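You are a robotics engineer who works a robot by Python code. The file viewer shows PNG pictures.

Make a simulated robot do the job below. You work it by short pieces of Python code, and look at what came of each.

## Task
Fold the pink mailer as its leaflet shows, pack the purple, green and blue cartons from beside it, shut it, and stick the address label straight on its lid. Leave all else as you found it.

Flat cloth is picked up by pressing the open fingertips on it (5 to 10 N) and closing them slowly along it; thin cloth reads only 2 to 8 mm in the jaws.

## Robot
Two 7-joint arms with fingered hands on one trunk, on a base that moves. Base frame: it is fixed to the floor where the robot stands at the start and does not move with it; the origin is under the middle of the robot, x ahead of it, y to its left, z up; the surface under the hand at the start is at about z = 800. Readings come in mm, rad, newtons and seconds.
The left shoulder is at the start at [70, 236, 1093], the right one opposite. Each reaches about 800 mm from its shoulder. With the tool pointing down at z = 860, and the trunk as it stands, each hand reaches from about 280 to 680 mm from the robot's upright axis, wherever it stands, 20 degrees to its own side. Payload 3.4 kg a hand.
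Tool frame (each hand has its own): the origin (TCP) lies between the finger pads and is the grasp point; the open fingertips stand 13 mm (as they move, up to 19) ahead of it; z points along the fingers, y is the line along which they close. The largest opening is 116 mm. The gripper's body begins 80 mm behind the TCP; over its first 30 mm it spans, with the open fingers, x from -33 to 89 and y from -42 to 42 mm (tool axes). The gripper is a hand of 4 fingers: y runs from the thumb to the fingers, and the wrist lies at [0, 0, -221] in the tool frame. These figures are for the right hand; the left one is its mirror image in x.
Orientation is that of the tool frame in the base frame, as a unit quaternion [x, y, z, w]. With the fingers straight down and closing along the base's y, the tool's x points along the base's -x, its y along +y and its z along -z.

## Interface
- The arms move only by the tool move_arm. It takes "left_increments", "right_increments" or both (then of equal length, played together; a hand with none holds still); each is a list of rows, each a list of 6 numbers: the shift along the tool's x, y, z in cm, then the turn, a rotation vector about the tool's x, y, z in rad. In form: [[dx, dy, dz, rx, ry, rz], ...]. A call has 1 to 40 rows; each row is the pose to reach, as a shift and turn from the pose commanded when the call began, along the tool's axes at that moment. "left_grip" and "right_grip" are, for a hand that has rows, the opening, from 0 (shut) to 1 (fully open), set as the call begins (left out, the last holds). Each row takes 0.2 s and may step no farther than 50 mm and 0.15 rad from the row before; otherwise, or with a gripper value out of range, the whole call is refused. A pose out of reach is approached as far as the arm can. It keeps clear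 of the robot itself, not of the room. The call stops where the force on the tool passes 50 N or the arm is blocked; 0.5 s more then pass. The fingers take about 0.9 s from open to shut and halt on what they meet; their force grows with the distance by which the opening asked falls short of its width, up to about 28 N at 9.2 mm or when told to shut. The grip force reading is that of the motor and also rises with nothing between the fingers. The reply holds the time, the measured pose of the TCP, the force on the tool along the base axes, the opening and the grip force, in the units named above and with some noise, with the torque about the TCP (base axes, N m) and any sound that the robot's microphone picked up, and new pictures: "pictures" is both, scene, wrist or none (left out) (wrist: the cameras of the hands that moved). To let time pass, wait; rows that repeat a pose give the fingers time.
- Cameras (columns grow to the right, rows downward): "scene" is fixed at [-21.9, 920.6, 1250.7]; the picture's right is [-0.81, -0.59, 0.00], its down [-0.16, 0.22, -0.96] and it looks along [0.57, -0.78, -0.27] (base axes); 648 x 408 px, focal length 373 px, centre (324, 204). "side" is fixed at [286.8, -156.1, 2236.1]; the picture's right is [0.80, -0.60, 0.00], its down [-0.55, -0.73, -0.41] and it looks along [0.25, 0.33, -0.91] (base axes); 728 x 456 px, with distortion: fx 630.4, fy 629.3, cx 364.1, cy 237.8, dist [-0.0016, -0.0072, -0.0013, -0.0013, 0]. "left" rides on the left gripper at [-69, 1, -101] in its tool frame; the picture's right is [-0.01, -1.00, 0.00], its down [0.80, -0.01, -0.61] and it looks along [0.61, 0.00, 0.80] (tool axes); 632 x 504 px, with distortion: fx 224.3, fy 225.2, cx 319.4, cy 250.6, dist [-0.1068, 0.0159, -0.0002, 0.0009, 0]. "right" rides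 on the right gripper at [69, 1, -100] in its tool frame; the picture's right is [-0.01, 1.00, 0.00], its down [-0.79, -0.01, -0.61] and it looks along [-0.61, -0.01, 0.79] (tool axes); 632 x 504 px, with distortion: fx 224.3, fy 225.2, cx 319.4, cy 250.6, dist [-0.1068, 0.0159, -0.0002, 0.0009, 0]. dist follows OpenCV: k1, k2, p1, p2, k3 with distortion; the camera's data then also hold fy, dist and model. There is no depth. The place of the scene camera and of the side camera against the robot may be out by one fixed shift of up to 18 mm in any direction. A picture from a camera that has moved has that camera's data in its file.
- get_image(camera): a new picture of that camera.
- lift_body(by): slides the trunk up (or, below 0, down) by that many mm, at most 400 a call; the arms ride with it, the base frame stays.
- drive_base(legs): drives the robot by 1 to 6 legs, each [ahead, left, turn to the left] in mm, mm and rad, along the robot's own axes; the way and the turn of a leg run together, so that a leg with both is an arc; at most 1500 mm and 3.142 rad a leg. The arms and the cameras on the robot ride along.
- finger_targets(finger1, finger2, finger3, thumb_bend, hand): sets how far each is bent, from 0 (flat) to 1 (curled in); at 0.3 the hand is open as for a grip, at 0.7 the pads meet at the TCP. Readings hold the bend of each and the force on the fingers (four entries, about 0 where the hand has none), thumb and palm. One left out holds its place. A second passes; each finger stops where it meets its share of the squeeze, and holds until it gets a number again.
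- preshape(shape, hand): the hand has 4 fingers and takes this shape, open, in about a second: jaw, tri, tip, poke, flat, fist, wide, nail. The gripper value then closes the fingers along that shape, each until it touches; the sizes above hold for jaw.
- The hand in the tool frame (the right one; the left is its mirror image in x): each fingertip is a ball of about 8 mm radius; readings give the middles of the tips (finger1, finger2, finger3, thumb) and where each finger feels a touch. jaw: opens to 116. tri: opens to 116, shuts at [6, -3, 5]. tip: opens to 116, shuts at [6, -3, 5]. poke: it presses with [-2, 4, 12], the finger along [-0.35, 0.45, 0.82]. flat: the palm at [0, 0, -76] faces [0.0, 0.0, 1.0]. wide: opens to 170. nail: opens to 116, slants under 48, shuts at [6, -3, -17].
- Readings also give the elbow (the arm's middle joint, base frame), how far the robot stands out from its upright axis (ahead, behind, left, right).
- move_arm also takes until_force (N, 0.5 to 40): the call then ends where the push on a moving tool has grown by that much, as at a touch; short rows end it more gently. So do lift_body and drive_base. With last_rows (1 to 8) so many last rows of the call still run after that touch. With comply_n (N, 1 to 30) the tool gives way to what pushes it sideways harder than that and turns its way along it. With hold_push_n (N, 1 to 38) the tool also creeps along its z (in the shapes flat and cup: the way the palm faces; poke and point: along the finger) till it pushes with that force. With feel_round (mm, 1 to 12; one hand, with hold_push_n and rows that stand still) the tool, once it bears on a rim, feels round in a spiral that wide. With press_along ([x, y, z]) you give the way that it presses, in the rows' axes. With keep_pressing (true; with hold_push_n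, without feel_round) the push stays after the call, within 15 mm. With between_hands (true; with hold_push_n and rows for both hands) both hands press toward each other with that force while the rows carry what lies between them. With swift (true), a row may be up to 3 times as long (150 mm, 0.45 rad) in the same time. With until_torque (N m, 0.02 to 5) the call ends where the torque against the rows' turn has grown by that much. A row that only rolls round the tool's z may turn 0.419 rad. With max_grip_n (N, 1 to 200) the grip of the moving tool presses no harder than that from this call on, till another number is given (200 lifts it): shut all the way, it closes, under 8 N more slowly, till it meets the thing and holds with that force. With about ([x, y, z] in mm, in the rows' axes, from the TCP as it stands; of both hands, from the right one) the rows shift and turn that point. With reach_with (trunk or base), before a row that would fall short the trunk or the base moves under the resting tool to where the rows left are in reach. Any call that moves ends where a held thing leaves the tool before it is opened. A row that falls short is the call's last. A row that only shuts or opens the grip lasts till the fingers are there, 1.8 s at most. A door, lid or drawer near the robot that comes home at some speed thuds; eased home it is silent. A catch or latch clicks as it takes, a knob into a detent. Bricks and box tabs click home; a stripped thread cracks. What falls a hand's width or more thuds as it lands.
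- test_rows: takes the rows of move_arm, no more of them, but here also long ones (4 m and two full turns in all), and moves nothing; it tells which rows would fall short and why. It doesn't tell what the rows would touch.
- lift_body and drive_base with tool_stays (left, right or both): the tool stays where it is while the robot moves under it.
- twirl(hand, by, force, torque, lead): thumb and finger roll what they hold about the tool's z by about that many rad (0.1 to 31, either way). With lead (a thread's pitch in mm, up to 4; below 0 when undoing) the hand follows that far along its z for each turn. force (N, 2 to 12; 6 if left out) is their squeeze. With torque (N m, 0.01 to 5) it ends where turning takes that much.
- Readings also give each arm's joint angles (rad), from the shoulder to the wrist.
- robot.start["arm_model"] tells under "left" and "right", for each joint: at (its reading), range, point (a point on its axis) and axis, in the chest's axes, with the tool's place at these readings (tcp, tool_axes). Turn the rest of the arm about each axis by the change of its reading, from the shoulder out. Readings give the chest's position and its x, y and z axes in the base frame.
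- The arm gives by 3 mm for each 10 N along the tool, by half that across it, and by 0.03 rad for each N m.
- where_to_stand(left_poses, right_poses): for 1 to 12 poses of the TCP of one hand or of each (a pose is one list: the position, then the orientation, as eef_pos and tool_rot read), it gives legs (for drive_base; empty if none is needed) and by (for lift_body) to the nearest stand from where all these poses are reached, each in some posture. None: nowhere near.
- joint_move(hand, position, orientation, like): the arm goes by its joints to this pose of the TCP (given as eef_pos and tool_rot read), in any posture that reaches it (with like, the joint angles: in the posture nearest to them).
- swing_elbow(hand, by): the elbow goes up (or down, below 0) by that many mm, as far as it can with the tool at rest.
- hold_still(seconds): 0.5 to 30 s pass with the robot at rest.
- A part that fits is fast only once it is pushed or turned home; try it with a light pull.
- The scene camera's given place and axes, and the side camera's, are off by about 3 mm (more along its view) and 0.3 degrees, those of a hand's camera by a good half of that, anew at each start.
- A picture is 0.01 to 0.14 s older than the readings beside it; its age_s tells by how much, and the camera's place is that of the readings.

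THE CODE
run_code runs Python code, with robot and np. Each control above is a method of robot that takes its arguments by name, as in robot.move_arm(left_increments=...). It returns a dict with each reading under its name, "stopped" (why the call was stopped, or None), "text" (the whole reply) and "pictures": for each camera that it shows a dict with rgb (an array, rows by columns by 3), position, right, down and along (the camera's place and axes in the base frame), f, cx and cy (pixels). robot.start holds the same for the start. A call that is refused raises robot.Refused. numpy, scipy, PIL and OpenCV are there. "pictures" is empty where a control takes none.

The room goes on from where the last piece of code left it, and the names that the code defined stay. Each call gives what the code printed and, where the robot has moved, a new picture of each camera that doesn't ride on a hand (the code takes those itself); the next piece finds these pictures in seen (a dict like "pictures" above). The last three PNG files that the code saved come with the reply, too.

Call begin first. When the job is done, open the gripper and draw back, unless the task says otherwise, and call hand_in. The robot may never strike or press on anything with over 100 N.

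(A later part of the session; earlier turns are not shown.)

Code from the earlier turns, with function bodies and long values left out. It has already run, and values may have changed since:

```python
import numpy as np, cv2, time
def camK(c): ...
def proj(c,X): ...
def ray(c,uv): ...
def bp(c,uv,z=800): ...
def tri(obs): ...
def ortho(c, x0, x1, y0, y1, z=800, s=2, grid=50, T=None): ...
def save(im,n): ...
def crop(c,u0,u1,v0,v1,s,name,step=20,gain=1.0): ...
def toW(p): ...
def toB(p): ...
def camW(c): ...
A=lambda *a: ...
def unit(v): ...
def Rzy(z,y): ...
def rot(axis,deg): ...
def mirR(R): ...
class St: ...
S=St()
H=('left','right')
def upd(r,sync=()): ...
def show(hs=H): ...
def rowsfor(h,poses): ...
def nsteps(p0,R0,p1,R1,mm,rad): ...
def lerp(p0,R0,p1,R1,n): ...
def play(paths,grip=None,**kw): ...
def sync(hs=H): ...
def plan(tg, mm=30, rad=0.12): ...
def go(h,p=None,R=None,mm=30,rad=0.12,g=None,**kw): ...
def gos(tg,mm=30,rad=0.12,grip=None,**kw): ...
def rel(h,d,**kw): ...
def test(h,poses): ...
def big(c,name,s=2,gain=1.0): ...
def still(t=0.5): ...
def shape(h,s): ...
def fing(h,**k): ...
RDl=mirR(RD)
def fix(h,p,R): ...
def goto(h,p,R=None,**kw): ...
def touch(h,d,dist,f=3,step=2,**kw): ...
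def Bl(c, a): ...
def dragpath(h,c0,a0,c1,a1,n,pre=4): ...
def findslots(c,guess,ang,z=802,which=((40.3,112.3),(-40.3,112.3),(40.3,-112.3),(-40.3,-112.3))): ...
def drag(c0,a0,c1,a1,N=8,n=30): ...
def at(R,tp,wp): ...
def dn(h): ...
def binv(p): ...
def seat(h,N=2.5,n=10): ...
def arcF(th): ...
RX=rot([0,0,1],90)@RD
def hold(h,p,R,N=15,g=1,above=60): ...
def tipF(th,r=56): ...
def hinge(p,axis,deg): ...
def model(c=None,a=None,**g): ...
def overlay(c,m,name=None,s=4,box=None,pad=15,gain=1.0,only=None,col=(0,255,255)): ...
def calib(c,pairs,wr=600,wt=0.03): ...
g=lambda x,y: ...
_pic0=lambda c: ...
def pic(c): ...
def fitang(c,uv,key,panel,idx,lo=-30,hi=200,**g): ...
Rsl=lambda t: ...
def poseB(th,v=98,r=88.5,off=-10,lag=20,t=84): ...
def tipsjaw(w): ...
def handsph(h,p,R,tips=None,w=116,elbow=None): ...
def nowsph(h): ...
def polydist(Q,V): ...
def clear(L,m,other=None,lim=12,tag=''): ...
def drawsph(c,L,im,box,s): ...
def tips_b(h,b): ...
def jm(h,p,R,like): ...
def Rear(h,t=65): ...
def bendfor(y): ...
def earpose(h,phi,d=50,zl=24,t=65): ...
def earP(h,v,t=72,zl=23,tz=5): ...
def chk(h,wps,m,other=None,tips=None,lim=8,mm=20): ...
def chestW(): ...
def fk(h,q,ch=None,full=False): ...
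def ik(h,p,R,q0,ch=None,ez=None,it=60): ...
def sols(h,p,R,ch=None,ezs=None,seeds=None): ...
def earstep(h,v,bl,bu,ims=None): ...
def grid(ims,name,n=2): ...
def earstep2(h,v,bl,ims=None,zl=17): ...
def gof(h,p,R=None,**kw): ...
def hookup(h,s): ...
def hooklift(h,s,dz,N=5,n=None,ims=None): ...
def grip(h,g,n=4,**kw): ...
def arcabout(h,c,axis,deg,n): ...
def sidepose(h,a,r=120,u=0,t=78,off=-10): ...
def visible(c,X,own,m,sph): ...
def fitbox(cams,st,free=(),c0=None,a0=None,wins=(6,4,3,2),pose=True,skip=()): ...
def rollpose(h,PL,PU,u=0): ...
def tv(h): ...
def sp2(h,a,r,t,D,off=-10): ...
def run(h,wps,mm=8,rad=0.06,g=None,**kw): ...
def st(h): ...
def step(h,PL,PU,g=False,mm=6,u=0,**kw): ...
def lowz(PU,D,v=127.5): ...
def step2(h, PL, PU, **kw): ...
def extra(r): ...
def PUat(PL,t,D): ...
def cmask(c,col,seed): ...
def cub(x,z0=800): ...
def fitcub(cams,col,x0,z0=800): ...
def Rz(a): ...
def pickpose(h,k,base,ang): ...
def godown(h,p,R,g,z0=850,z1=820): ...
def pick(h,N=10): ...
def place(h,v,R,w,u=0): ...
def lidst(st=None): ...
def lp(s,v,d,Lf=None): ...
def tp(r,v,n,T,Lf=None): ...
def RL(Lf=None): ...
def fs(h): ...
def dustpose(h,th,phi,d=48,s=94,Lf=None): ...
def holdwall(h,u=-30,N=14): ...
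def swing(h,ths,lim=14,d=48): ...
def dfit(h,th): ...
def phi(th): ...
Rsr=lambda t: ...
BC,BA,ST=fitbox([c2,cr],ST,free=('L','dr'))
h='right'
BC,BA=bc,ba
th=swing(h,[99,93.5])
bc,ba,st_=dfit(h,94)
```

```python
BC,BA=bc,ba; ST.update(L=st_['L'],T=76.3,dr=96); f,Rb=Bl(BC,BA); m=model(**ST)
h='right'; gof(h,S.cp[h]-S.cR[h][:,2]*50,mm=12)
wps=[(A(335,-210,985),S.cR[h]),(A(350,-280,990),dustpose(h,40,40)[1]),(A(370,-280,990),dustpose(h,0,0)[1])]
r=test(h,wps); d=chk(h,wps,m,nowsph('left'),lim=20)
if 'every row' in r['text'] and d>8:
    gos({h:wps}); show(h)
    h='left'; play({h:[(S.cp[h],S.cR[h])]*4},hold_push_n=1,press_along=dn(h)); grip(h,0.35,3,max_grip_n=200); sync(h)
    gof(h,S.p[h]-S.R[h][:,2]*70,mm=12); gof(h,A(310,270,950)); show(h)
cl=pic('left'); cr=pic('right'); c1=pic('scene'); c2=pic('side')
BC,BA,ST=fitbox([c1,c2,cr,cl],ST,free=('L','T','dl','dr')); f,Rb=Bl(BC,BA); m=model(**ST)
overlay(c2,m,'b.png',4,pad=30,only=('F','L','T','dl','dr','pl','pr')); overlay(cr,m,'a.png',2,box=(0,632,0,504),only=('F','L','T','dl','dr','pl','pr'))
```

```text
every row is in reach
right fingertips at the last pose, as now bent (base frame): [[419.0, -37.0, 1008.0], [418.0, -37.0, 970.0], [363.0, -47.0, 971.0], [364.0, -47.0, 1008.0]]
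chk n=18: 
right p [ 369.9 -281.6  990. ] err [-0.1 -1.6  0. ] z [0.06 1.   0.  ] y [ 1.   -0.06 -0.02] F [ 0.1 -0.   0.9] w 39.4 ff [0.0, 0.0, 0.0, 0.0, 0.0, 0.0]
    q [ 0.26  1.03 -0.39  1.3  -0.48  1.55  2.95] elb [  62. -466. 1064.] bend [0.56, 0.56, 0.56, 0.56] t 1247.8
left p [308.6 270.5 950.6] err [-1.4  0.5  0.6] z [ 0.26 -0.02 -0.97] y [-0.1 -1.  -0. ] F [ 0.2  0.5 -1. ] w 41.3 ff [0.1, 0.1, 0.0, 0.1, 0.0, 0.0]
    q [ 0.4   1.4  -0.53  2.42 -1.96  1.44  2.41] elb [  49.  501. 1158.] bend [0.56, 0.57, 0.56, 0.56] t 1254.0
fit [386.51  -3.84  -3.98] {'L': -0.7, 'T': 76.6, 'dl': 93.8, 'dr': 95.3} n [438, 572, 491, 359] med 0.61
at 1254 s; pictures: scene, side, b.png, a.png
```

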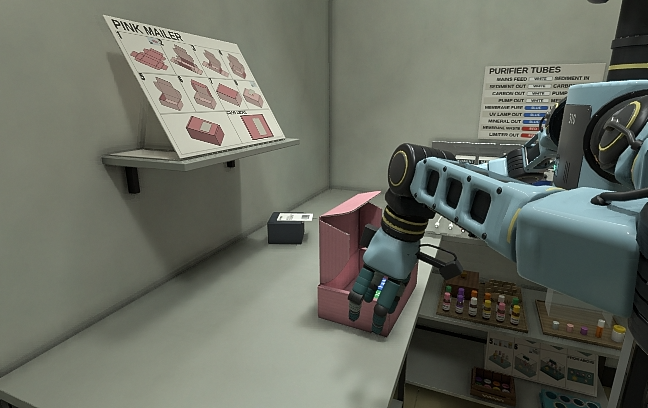

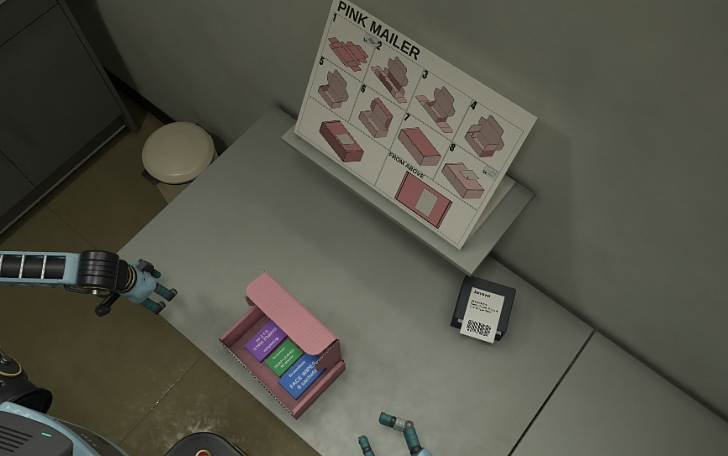

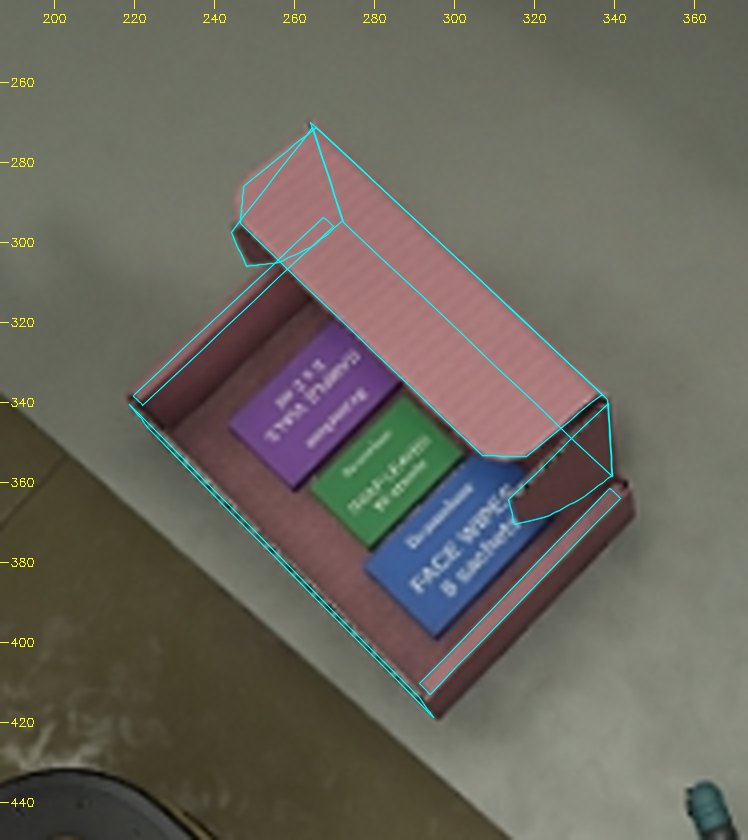

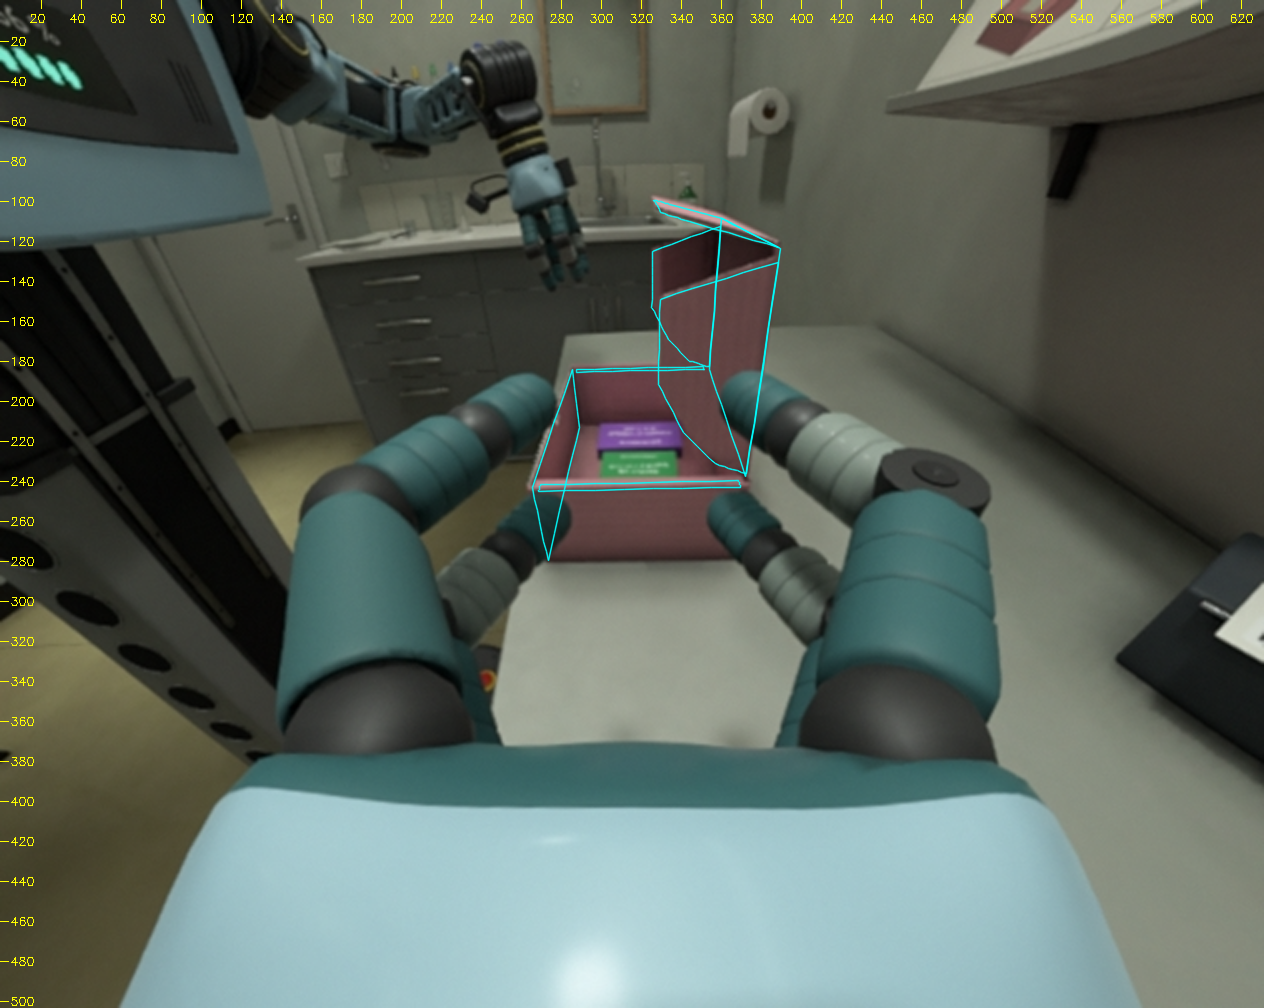

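```python
gos({'left':[(A(320,400,1000),Rb@RDl)],'right':[(A(340,-300,1000),Rb@rot([1,0,0],45)@RX)]}); go('right',A(340,-300,1020),Rb@RX); show()
r=robot.drive_base(legs=[[70,0,0]]); upd(r,sync=H); r=robot.lift_body(by=40); upd(r,sync=H); print(chestW()[0])
DD=100.
def uz(p): q=binv(p); return np.array([q[0],q[2]])
def oppose(Lf,s,T=None,r=None,tilt=0,v=0,off=9):
    # back tips on the lid at s; if T,r given the front tips lie on the flap at r and s follows from the spacing
    if T is not None:
        Pf=uz(tp(r,0,-off,T,Lf)); ss=np.linspace(20,149,1291); Pb=np.array([uz(lp(x,0,-off,Lf)) for x in ss]); i=np.argmin(np.abs(np.linalg.norm(Pb-Pf,axis=1)-DD)); s=ss[i]
        d=Pf-Pb[i]; tilt=np.degrees(np.arctan2(-d[1],-d[0]))
    R=Rb@rot([0,1,0],-tilt)@RX
    return at(R,(0,-DD/2,5),lp(s,v,-off,Lf)),R,s,tilt
P1=[(-6,138),(0,137),(10,134),(25,129),(38,123),(47,110),(54,94)]
for Lf,s in P1:
    p,R,_,_=oppose(Lf,s); clear(handsph('right',p,R,w=DD-16),model(**{**ST,'L':max(Lf,-1.4)+90-ST['B']}),None,lim=12,tag=str((Lf,s)))
P2=[(56,77,48),(56,85,45),(56,92,42),(56,100,39),(56,108,36),(62,108,36),(69,108,35)]
for Lf,T,r_ in P2:
    p,R,s,t=oppose(Lf,0,T,r_); mm_=model(**{**ST,'L':Lf+90-ST['B'],'T':T}); clear(handsph('right',p,R,w=DD-16),mm_,None,lim=12,tag=str((Lf,T,r_,round(s),round(t,1),uz(tp(66.5,0,-1,T,Lf)).round(1).tolist())))
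def stoppose(gap=1.5,t=40,v=0):
    a=np.radians(t); z=A(0,-np.cos(a),-np.sin(a)); y=A(1,0,0); R=Rb@np.array([np.cross(y,z),y,z]).T
    return at(R,(0,-66,5),f(78+9+gap,v,838)),R
clear(handsph('left',*stoppose()),m,handsph('right',*oppose(56,0,108,36)[:2],w=84),lim=25,tag='stop')
sols('left',*stoppose()); sols('right',*oppose(0,137)[:2])
```

```text
!! right hand out of reach, approached as far as the arm can: row 6 (row 6: joint 3, 7 at its end (1 is at the shoulder); short by 1.0 mm and 0.052 rad)
  OFF left [  -6.8 -100.9  -39.4]
  OFF right [ 25.9  16.1 -10.2]
  OFF right [ 13.1   2.9 -40.2]
left p [313.  300.8 958.4] err [ -7.  -99.2 -41.6] z [ 0.2  -0.02 -0.98] y [-0.09 -1.    0.  ] F [-0.8 -0.6  0.1] w 41.3 ff [0.0, 0.1, 0.0, 0.0, 0.0, 0.0]
    q [ 0.43  1.48 -0.5   2.35 -1.82  1.42  2.31] elb [  34.  505. 1179.] bend [0.56, 0.57, 0.56, 0.56] t 1258.3
right p [ 353.1 -297.1  979.8] err [ 13.1   2.9 -40.2] z [0.6  0.59 0.53] y [ 0.77 -0.28 -0.57] F [ 0.6 -0.2  1. ] w 39.4 ff [0.0, 0.1, 0.0, 0.0, 0.0, 0.0]
    q [ 1.04  1.24 -2.16  1.58  1.07  1.62  2.39] elb [  90. -489. 1133.] bend [0.56, 0.56, 0.56, 0.56] t 1258.3
[   0.86   -1.13 1239.1 ]
(-6, 138) mid0/T:10 mid1/T:10 tip3/L:11 tip2/L:11 mid3/L:12 mid2/L:12
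(0, 137) tip3/L:0 tip2/L:0 mid3/L:1 mid2/L:1 mid3/T:1 mid2/T:1 tip3/T:7 tip2/T:7
(10, 134) tip3/L:0 tip2/L:0 mid3/L:2 mid2/L:2 mid3/T:4 mid2/T:4 tip3/T:9 tip2/T:9
(25, 129) tip2/L:0 tip3/L:0 mid3/L:3 mid2/L:3 tip0/T:9 tip1/T:9 mid3/T:9 mid2/T:9 mid0/T:10 mid1/T:10
(38, 123) tip3/L:0 tip2/L:0 mid2/L:4 mid3/L:4 tip0/T:11 tip1/T:11
(47, 110) tip2/L:0 tip3/L:0 mid3/L:5 mid2/L:5 tip1/T:10 tip0/T:10
(54, 94) tip2/L:0 tip3/L:0 tip1/T:4 tip0/T:4 mid2/L:5 mid3/L:5 mid1/T:9 mid0/T:9
(56, 77, 48, 85, np.float64(-1.5), [-96.0, 912.9]) tip1/T:-0 tip0/T:-0 tip2/L:0 tip3/L:0 mid1/T:5 mid0/T:5 mid3/L:5 mid2/L:5
(56, 85, 45, 78, np.float64(-2.0), [-89.3, 906.5]) tip1/T:-0 tip0/T:-0 tip2/L:0 tip3/L:0 mid1/T:4 mid0/T:4 mid3/L:5 mid2/L:5
(56, 92, 42, 71, np.float64(-3.1), [-82.8, 901.6]) tip3/L:0 tip2/L:0 tip1/T:0 tip0/T:0 mid1/T:3 mid0/T:3 mid3/L:5 mid2/L:5
(56, 100, 39, 65, np.float64(-4.7), [-74.7, 897.2]) tip0/T:0 tip1/T:0 tip3/L:0 tip2/L:0 mid0/T:3 mid1/T:3 mid3/L:5 mid2/L:5
(56, 108, 36, 58, np.float64(-6.6), [-66.0, 893.9]) tip2/L:0 tip3/L:0 tip1/T:0 tip0/T:0 mid1/T:2 mid0/T:2 mid2/L:6 mid3/L:6 mid1/L:9 mid0/L:9
(62, 108, 36, 58, np.float64(-0.6), [-67.3, 878.8]) tip3/L:0 tip2/L:0 tip1/T:0 tip0/T:0 mid1/T:2 mid0/T:2 mid2/L:6 mid3/L:6 mid1/L:9 mid0/L:9
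(69, 108, 35, 58, np.float64(5.8), [-66.8, 861.1]) tip2/L:0 tip3/L:0 tip0/T:0 tip1/T:0 mid0/T:2 mid1/T:2 mid2/L:6 mid3/L:6 mid1/L:9 mid0/L:9 tip0/F:11 tip1/F:11
stop tip3/B:2 tip2/B:3 mid3/B:3 mid2/B:3 mid3/L:6 prox3/L:8 prox2/B:8 prox3/B:12 prox2/L:14 mid2/L:15 tip3/L:15 tip1/table:15
 ez 1089 [ 0.95  0.27 -1.23  0.81  1.96 -1.03  0.04] elb [ 293.  279. 1089.] margin 0.67
 ez 1159 [ 1.23  0.27 -1.22  1.7   1.27 -1.86 -1.74] elb [ 326. -285. 1159.] margin 0.15
 ez 1159 [ 1.23  0.27 -1.22  1.7  -1.87  1.86  1.4 ] elb [ 326. -285. 1159.] margin 0.15
 ez 1229 [ 1.53  0.32 -1.53  1.7   1.54 -1.6  -1.7 ] elb [ 336. -298. 1229.] margin 0.41
 ez 1229 [ 1.53  0.32 -1.53  1.7  -1.61  1.6   1.44] elb [ 336. -298. 1229.] margin 0.41
 ez 1299 [ 1.82  0.29 -1.85  1.7   1.79 -1.35 -1.72] elb [ 331. -290. 1299.] margin 0.66
 ez 1299 [ 1.82  0.29 -1.85  1.7  -1.35  1.35  1.42] elb [ 331. -290. 1299.] margin 0.66
at 1261 s; pictures: scene, side
```

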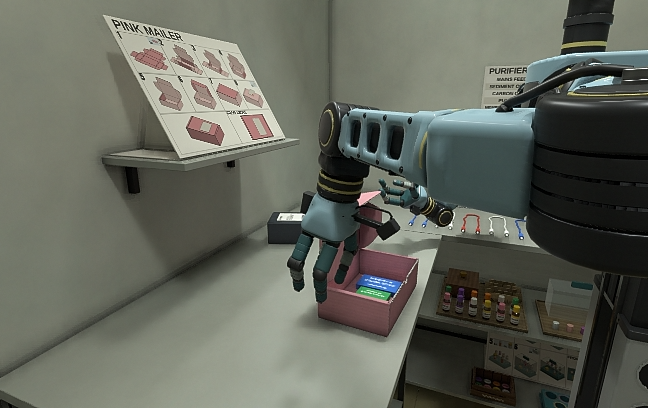

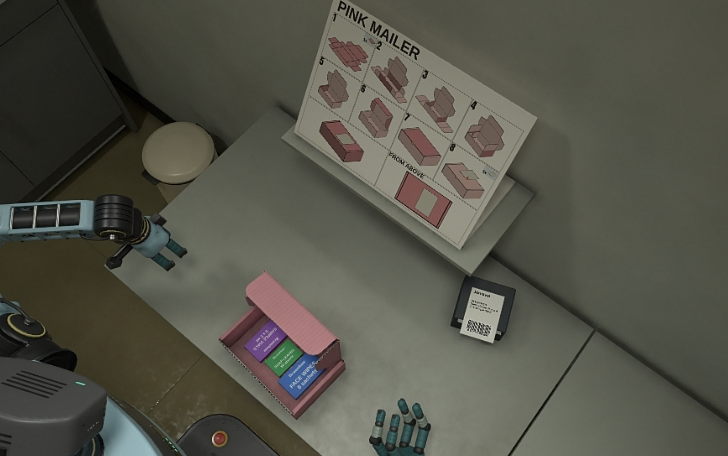

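```python
_play0=play
def play(paths,grip=None,**kw):
    r=_play0(paths,grip=grip,**kw)
    if 'out of reach' in r['text']:
        for h_ in paths: sync(h_)
        raise RuntimeError('fell short')
    return r
for h in H: sync(h)
show()
w={'right':[(A(420,-400,1090),S.cR['right'])],'left':[(A(400,420,1060),S.cR['left'])]}
ok=all('every row' in test(h,w[h])['text'] for h in w)
if ok:
    gos(w)
    jm('right',A(400,-400,1070),Rb@RX,[1.5,1.0,-1.5,1.8,1.5,-1.6,-2.2])
    Rs_=stoppose()[1]
    jm('left',A(480,380,1020),Rs_,[0.7,0.8,-0.7,1.2,1.9,-1.4,0.0])
```

```text
left p [ 383.6  300.4 1000. ] err [0. 0. 0.] z [ 0.2  -0.02 -0.98] y [-0.09 -1.    0.  ] F [1.2 0.4 1.6] w 41.3 ff [0.1, 0.0, 0.0, 0.0, 0.0, 0.1]
    q [ 0.45  1.48 -0.52  2.35 -1.81  1.43  2.31] elb [ 107.  508. 1216.] bend [0.56, 0.57, 0.56, 0.56] t 1261.2
right p [ 422.3 -297.1 1019.9] err [0. 0. 0.] z [0.6  0.59 0.53] y [ 0.77 -0.28 -0.57] F [ 0.3  0.  -1. ] w 39.4 ff [0.1, 0.0, 0.0, 0.0, 0.0, 0.0]
    q [ 1.06  1.25 -2.17  1.6   1.07  1.62  2.38] elb [ 155. -487. 1172.] bend [0.56, 0.56, 0.56, 0.56] t 1261.2
every row is in reach
right fingertips at the last pose, as now bent (base frame): [[500.0, -163.0, 1089.0], [487.0, -137.0, 1065.0], [441.0, -132.0, 1097.0], [454.0, -158.0, 1120.0]]
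every row is in reach
left fingertips at the last pose, as now bent (base frame): [[245.0, 610.0, 1051.0], [282.0, 616.0, 1059.0], [274.0, 671.0, 1059.0], [237.0, 667.0, 1050.0]]
right p [ 400.8 -399.  1069.8] err [0. 0. 0.] z [-0.  0. -1.] y [-1.    0.07  0.  ] F [-0.8  0.5 -0.4] w 39.4 ff [0.0, 0.1, 0.1, 0.1, 0.0, 0.0]
    q [ 1.65  1.5  -1.49  1.96  1.64 -1.71 -2.61] elb [ 114. -508. 1246.] bend [0.56, 0.56, 0.56, 0.56] t 1268.2
left p [ 479.9  380.4 1019.3] err [0. 0. 0.] z [-0.05 -0.76 -0.64] y [ 1.   -0.07 -0.01] F [-0.3  0.5 -0.4] w 41.3 ff [0.0, 0.0, 0.0, 0.0, 0.1, 0.1]
    q [ 0.99  1.13 -0.92  1.04  2.16 -1.73 -0.16] elb [ 198.  471. 1175.] bend [0.56, 0.56, 0.56, 0.56] t 1272.8
at 1273 s; pictures: scene, side
```

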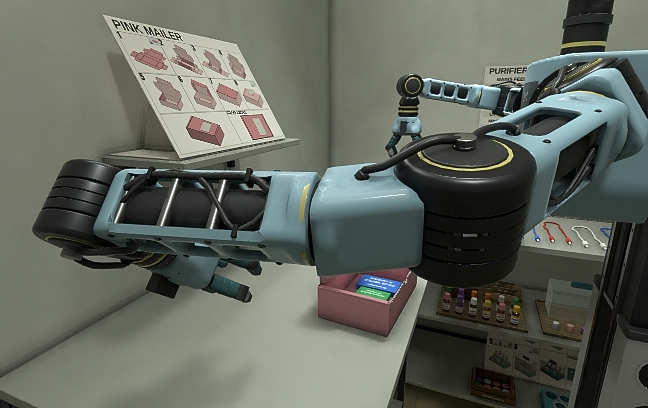

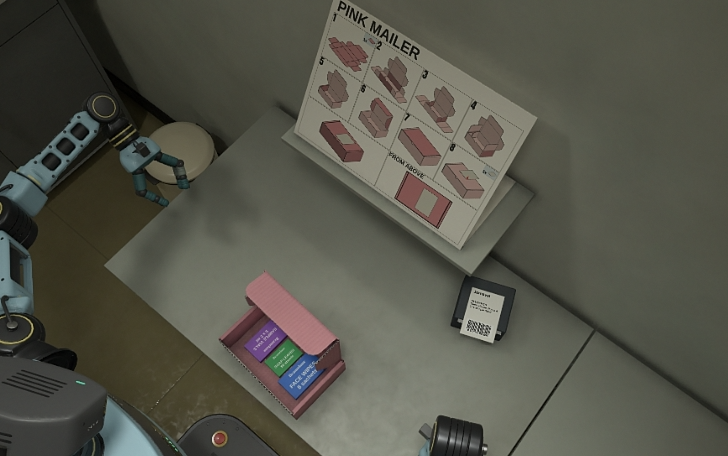

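```python
h='left'
upd(robot.swing_elbow(hand=h,by=-110)); sync(h)
Rv=stoppose(t=0)[1]
wl=[(f(20,260,950),stoppose(t=20)[1]),(f(10,190,900),Rv)]
pr,Rr=oppose(-6,138)[:2]
wr=[(A(400,-200,1090),Rb@RX),(pr+A(0,0,70),Rr)]
ok='every row' in test('left',wl)['text'] and 'every row' in test('right',wr+[(pr,Rr)]+[oppose(*x)[:2] for x in P1]+[oppose(x[0],0,x[1],x[2])[:2] for x in P2])['text']
d=min(chk('left',wl,m,None,lim=20,tips=tipsjaw(116)),chk('right',wr+[(pr,Rr)],m,None,lim=20,tips=tipsjaw(84)))
if ok and d>5:
    gos({'left':wl,'right':wr},grip={'left':1,'right':84/116}); fix('right',*wr[-1]); show()
    cl=pic('left'); cr=pic('right'); c2=pic('side')
    BC,BA,ST=fitbox([c2,cr,cl],ST,free=('L','T')); f,Rb=Bl(BC,BA); m=model(**ST)
    overlay(cl,m,'a.png',2,box=(0,632,0,504),only=('F','L','T','dl','pl','B')); overlay(cr,m,'b.png',2,box=(0,632,0,504),only=('F','L','T','dl','dr','pl','pr'))
```

```text
every row is in reach
left fingertips at the last pose, as now bent (base frame): [[350.0, 415.0, 920.0], [349.0, 415.0, 882.0], [294.0, 406.0, 882.0], [293.0, 405.0, 920.0]]
every row is in reach
right fingertips at the last pose, as now bent (base frame): [[294.0, 197.0, 895.0], [288.0, 234.0, 895.0], [343.0, 244.0, 900.0], [349.0, 207.0, 900.0]]
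chk n=13: 
chk n=25: tip0/T:8@22 tip1/T:8@22 mid0/T:8@23 mid1/T:8@23 tip2/L:11@24 tip3/L:11@24 tip3/T:11@23 tip2/T:11@23 mid2/L:12@24 mid3/L:12@24
left p [408.7 185.8 899.2] err [-1.   0.8 -0.8] z [-0.08 -1.    0.01] y [ 1.   -0.08 -0.  ] F [ 0.1  0.4 -0.2] w 115.7 ff [0.1, 0.0, 0.0, 0.0, 0.0, 0.1]
    q [ 0.18  0.54 -0.2   1.13  2.12 -1.7  -0.3 ] elb [ 141.  372. 1012.] bend [0.3, 0.3, 0.3, 0.3] t 1278.9
right p [ 437.8   -7.9 1085.6] err [ 0.7 -0.6  0.5] z [ 0.  0. -1.] y [-1.    0.07 -0.  ] F [-0.7  0.6  0. ] w 84.7 ff [0.0, 0.0, 0.0, 0.1, 0.1, 0.0]
    q [ 1.69  0.32 -1.5   1.65  1.69 -1.66 -1.74] elb [ 335. -299. 1274.] bend [0.41, 0.41, 0.41, 0.41] t 1278.9
fit [387.21  -5.48  -4.19] {'L': -0.5, 'T': 76.6} n [279, 290, 478] med 0.76
at 1279 s; pictures: scene, side, a.png, b.png
```

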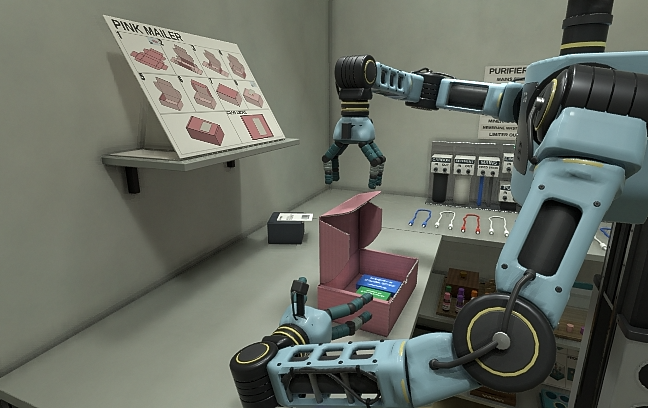

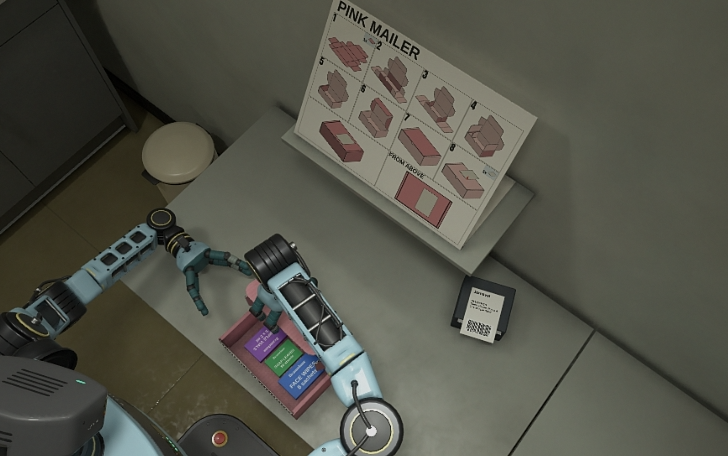

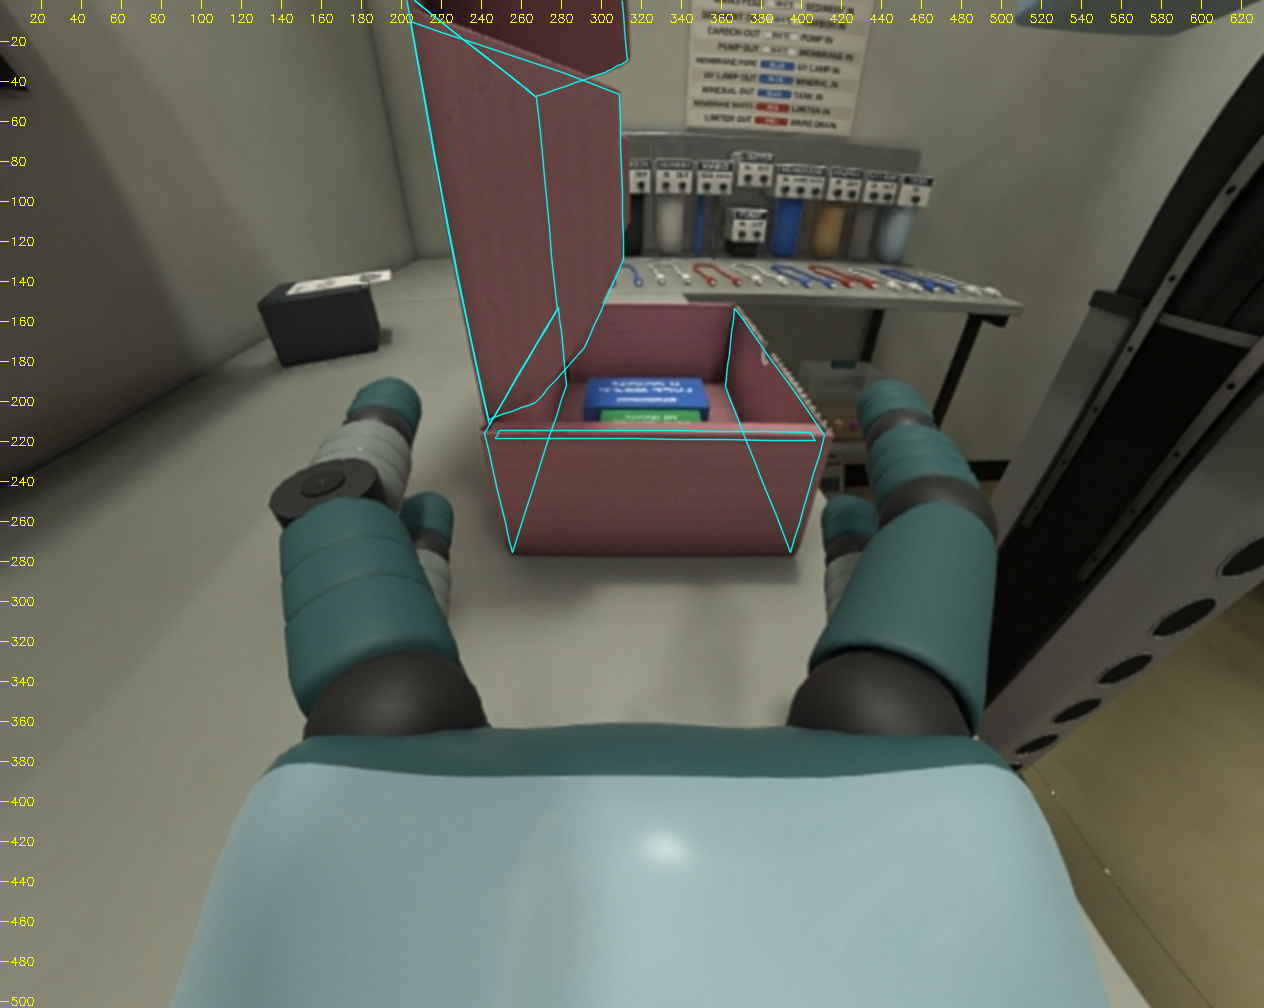

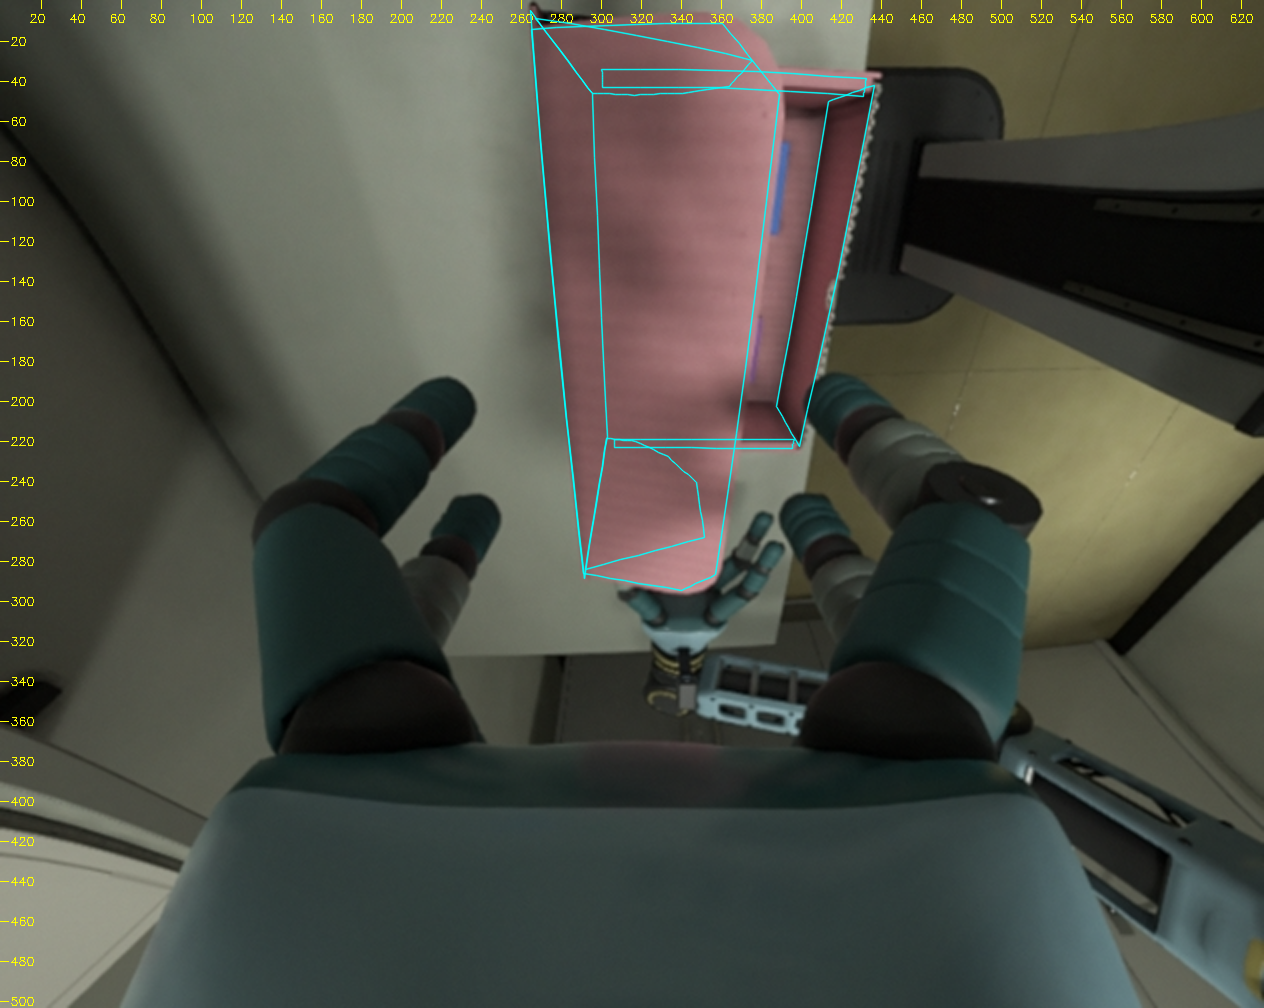

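```python
h='right'
go(h,*oppose(-5,138)[:2],mm=8,until_force=2.5)
def lidfit(Lf,T=None,free=('L','T'),name=('a.png','b.png')):
    global BC,BA,f,Rb,m
    cl=pic('left'); cr=pic('right'); c2=pic('side'); c1=pic('scene')
    bc,ba,s_=fitbox([c1,c2,cr,cl],{**ST,'L':Lf+90-ST['B'],'T':ST['T'] if T is None else T},free=free,wins=(10,6,4,3,2)); mm_=model(bc,ba,**s_)
    overlay(cl,mm_,name[0],2,box=(0,632,0,504),only=('F','L','T','dl','B')); overlay(cr,mm_,name[1],2,box=(0,632,0,504),only=('F','L','T','dr','pr'))
    return bc,ba,s_,(c1,c2,cl,cr)
if not S.r.get('stopped'):
    for Lf,s in [(0,137),(10,133),(20,129),(28,126),(35,123)]:
        run(h,[oppose(Lf,s)[:2]],mm=5); print(Lf,fs(h),S.r[h+'_finger forces'],(S.p[h]-S.cp[h]).round(1))
        if np.linalg.norm(S.F[h])>6: break
    bc,ba,st_,cs=lidfit(Lf); crop(cs[1],200,370,260,440,6,'c.png')
```

```text
0 [ 1.1  0.5 -0.8] [0.0, 0.1, 0.0, 0.0, 0.1, 0.0] [2.6 1.  0.5]
10 [ 1.1 -0.6  0.1] [0.0, 0.0, 0.4, 0.1, 0.4, 0.1] [ 4.1 -0.5 -0.7]
20 [ 1.1  0.3 -0.1] [0.1, 0.0, 0.4, 0.0, 0.2, 0.0] [2.7 0.7 1.1]
28 [ 0.5 -0.2  0.5] [0.0, 0.2, 0.1, 0.0, 0.6, 0.1] [ 3.  -0.8  0.9]
35 [ 0.  -1.1  0.7] [0.0, 0.7, 0.9, 0.0, 0.0, 0.0] [ 2.8  0.8 -0.7]
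fit [377.06  -7.36  -3.63] {'L': 32.9, 'T': 78.4} n [249, 126, 0, 164] med 0.9
at 1289 s; pictures: scene, side, a.png, b.png, c.png
```

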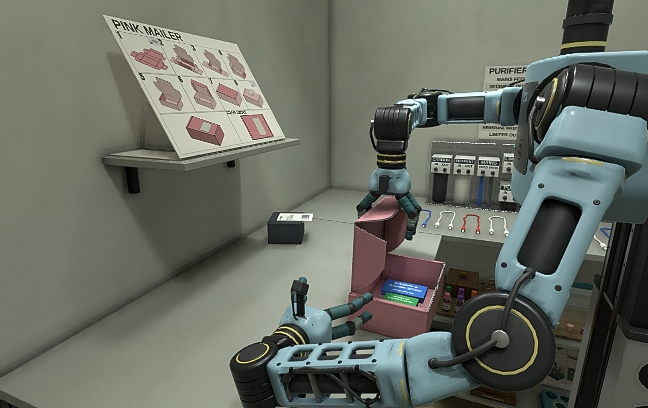

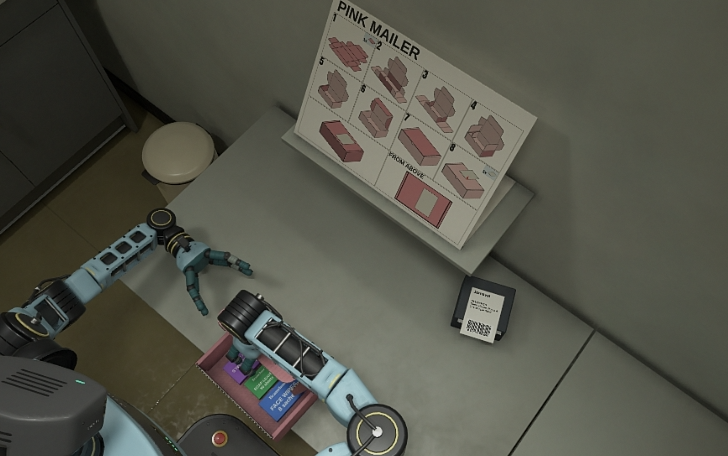

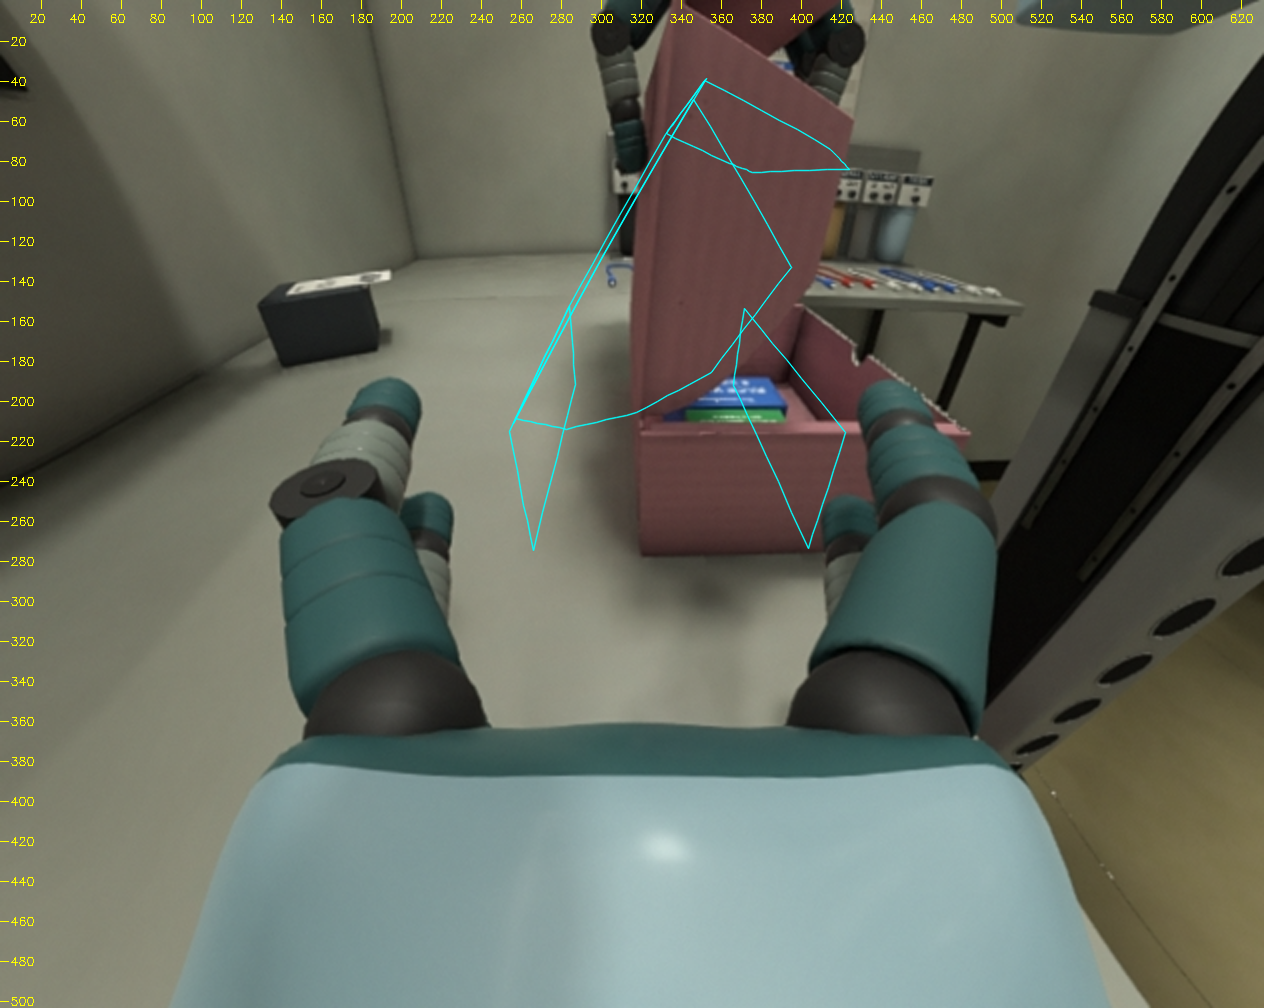

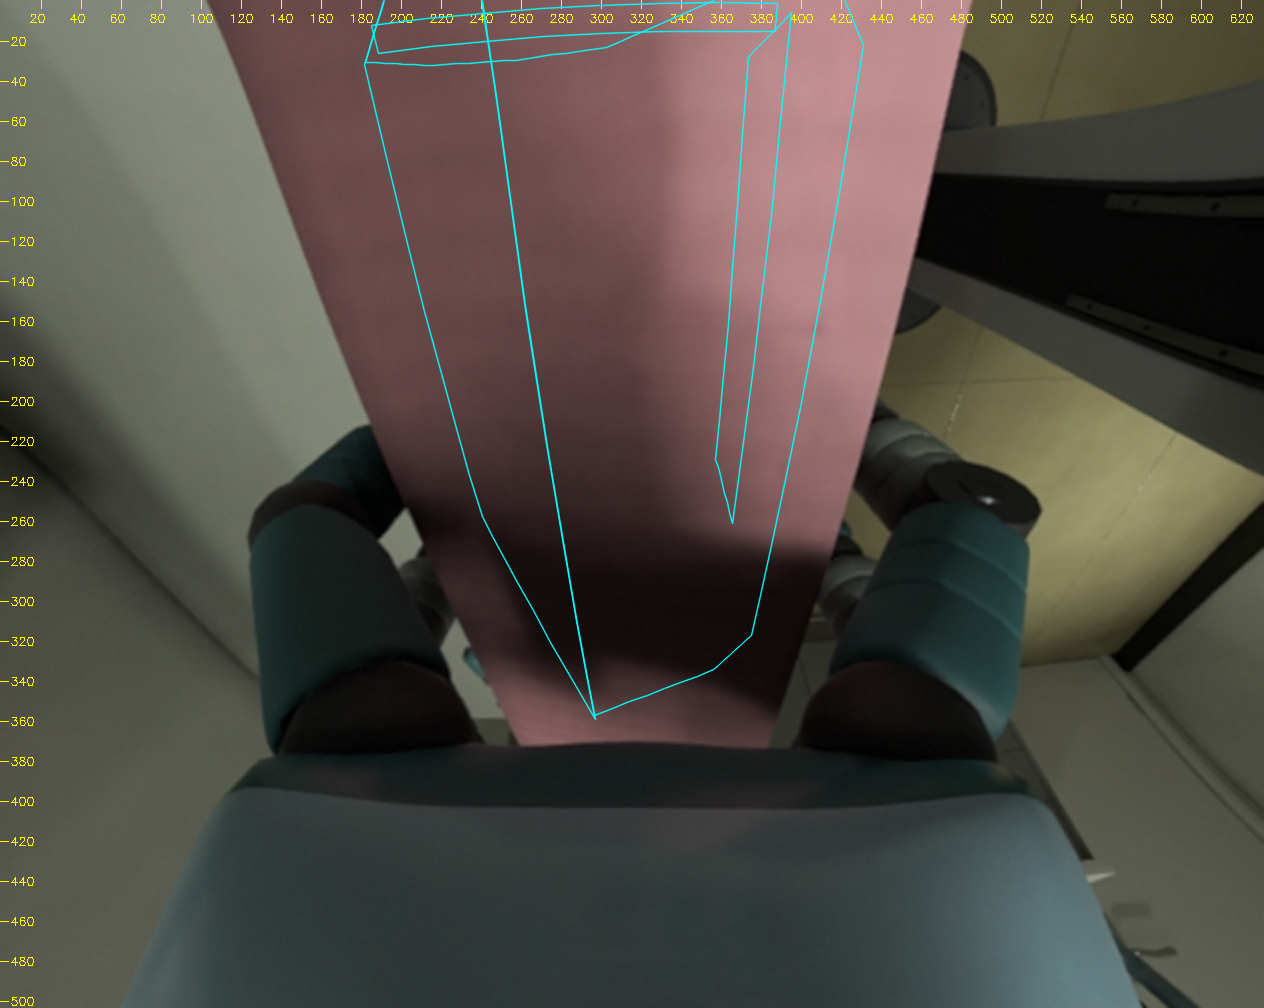

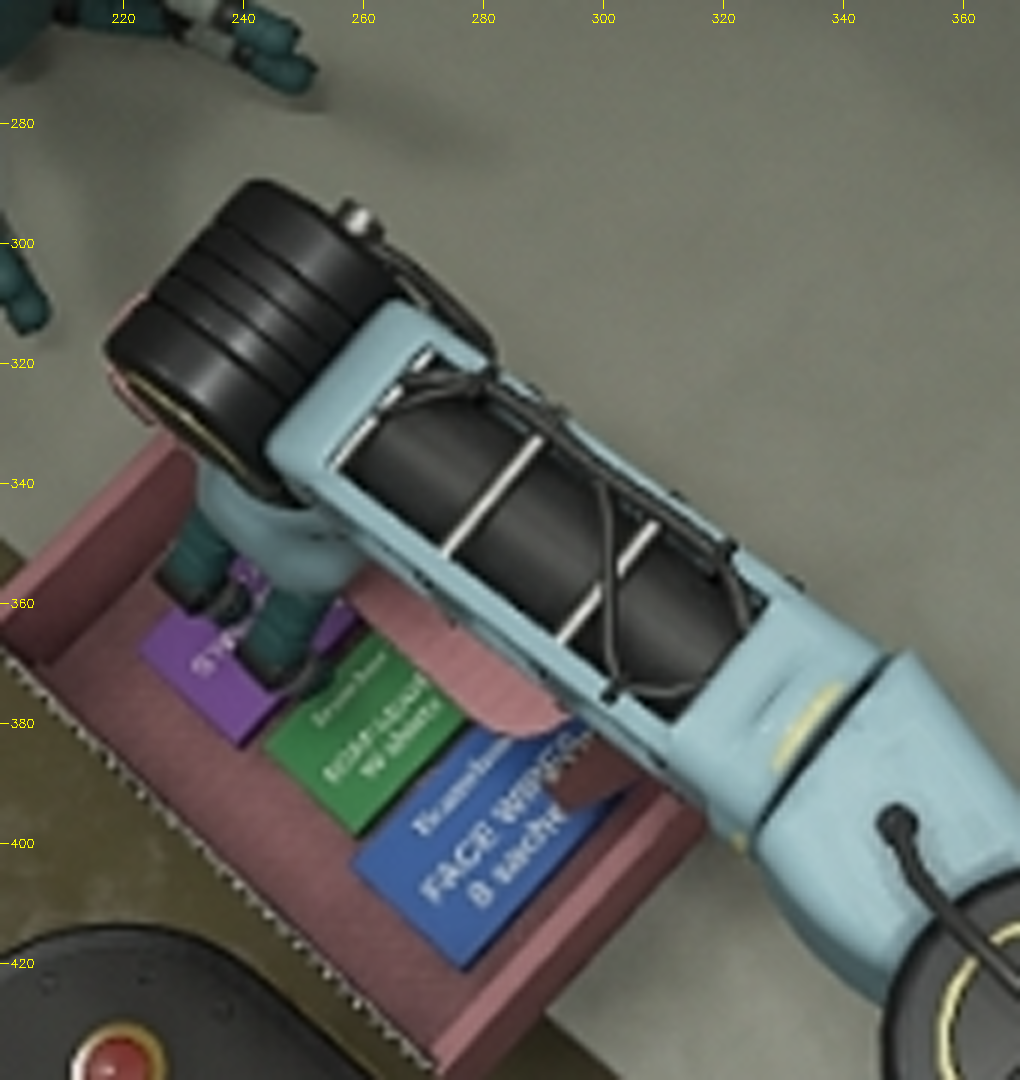

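```python
gof(h,S.cp[h]+Rb@A(4,0,0),mm=2); gof(h,S.cp[h]+A(0,0,95),mm=8); show(h)
cl=pic('left'); cr=pic('right'); c2=pic('side'); c1=pic('scene')
BC,BA,ST=fitbox([c1,c2,cr,cl],{**ST,'L':3},free=('L','T'),c0=A(318,-2),a0=-4,wins=(14,10,6,4,3,2)); f,Rb=Bl(BC,BA); m=model(**ST)
overlay(cl,m,'a.png',2,box=(0,632,0,504),only=('F','L','T','dl','B')); overlay(c2,m,'b.png',4,pad=30,only=('F','L','T','dl','dr','pl','pr'))
r=shape('left','wide'); print(r['left_fingertips'],r['left_grip_width']); big(pic('left'),'c.png')
```

```text
right p [ 357.5   -3.9 1080.1] err [ 2.  -0.7  0.4] z [ 0.  0. -1.] y [-1.    0.07 -0.  ] F [ 0.  -0.3  0.5] w 83.4 ff [0.1, 0.1, 0.0, 0.0, 0.0, 0.0]
    q [ 1.67  0.37 -1.48  1.95  1.71 -1.65 -1.48] elb [ 335. -308. 1273.] bend [0.41, 0.41, 0.41, 0.42] t 1293.2
fit [320.35  -3.62  -2.23] {'L': 2.1, 'T': 77.2} n [530, 254, 312, 419] med 0.49
[[-19.5, 92.0, -11.0], [19.0, 91.1, -10.4], [19.3, -89.5, -10.4], [-18.9, -93.6, -14.5]] 166.6
at 1294 s; pictures: scene, side, a.png, b.png, c.png
```

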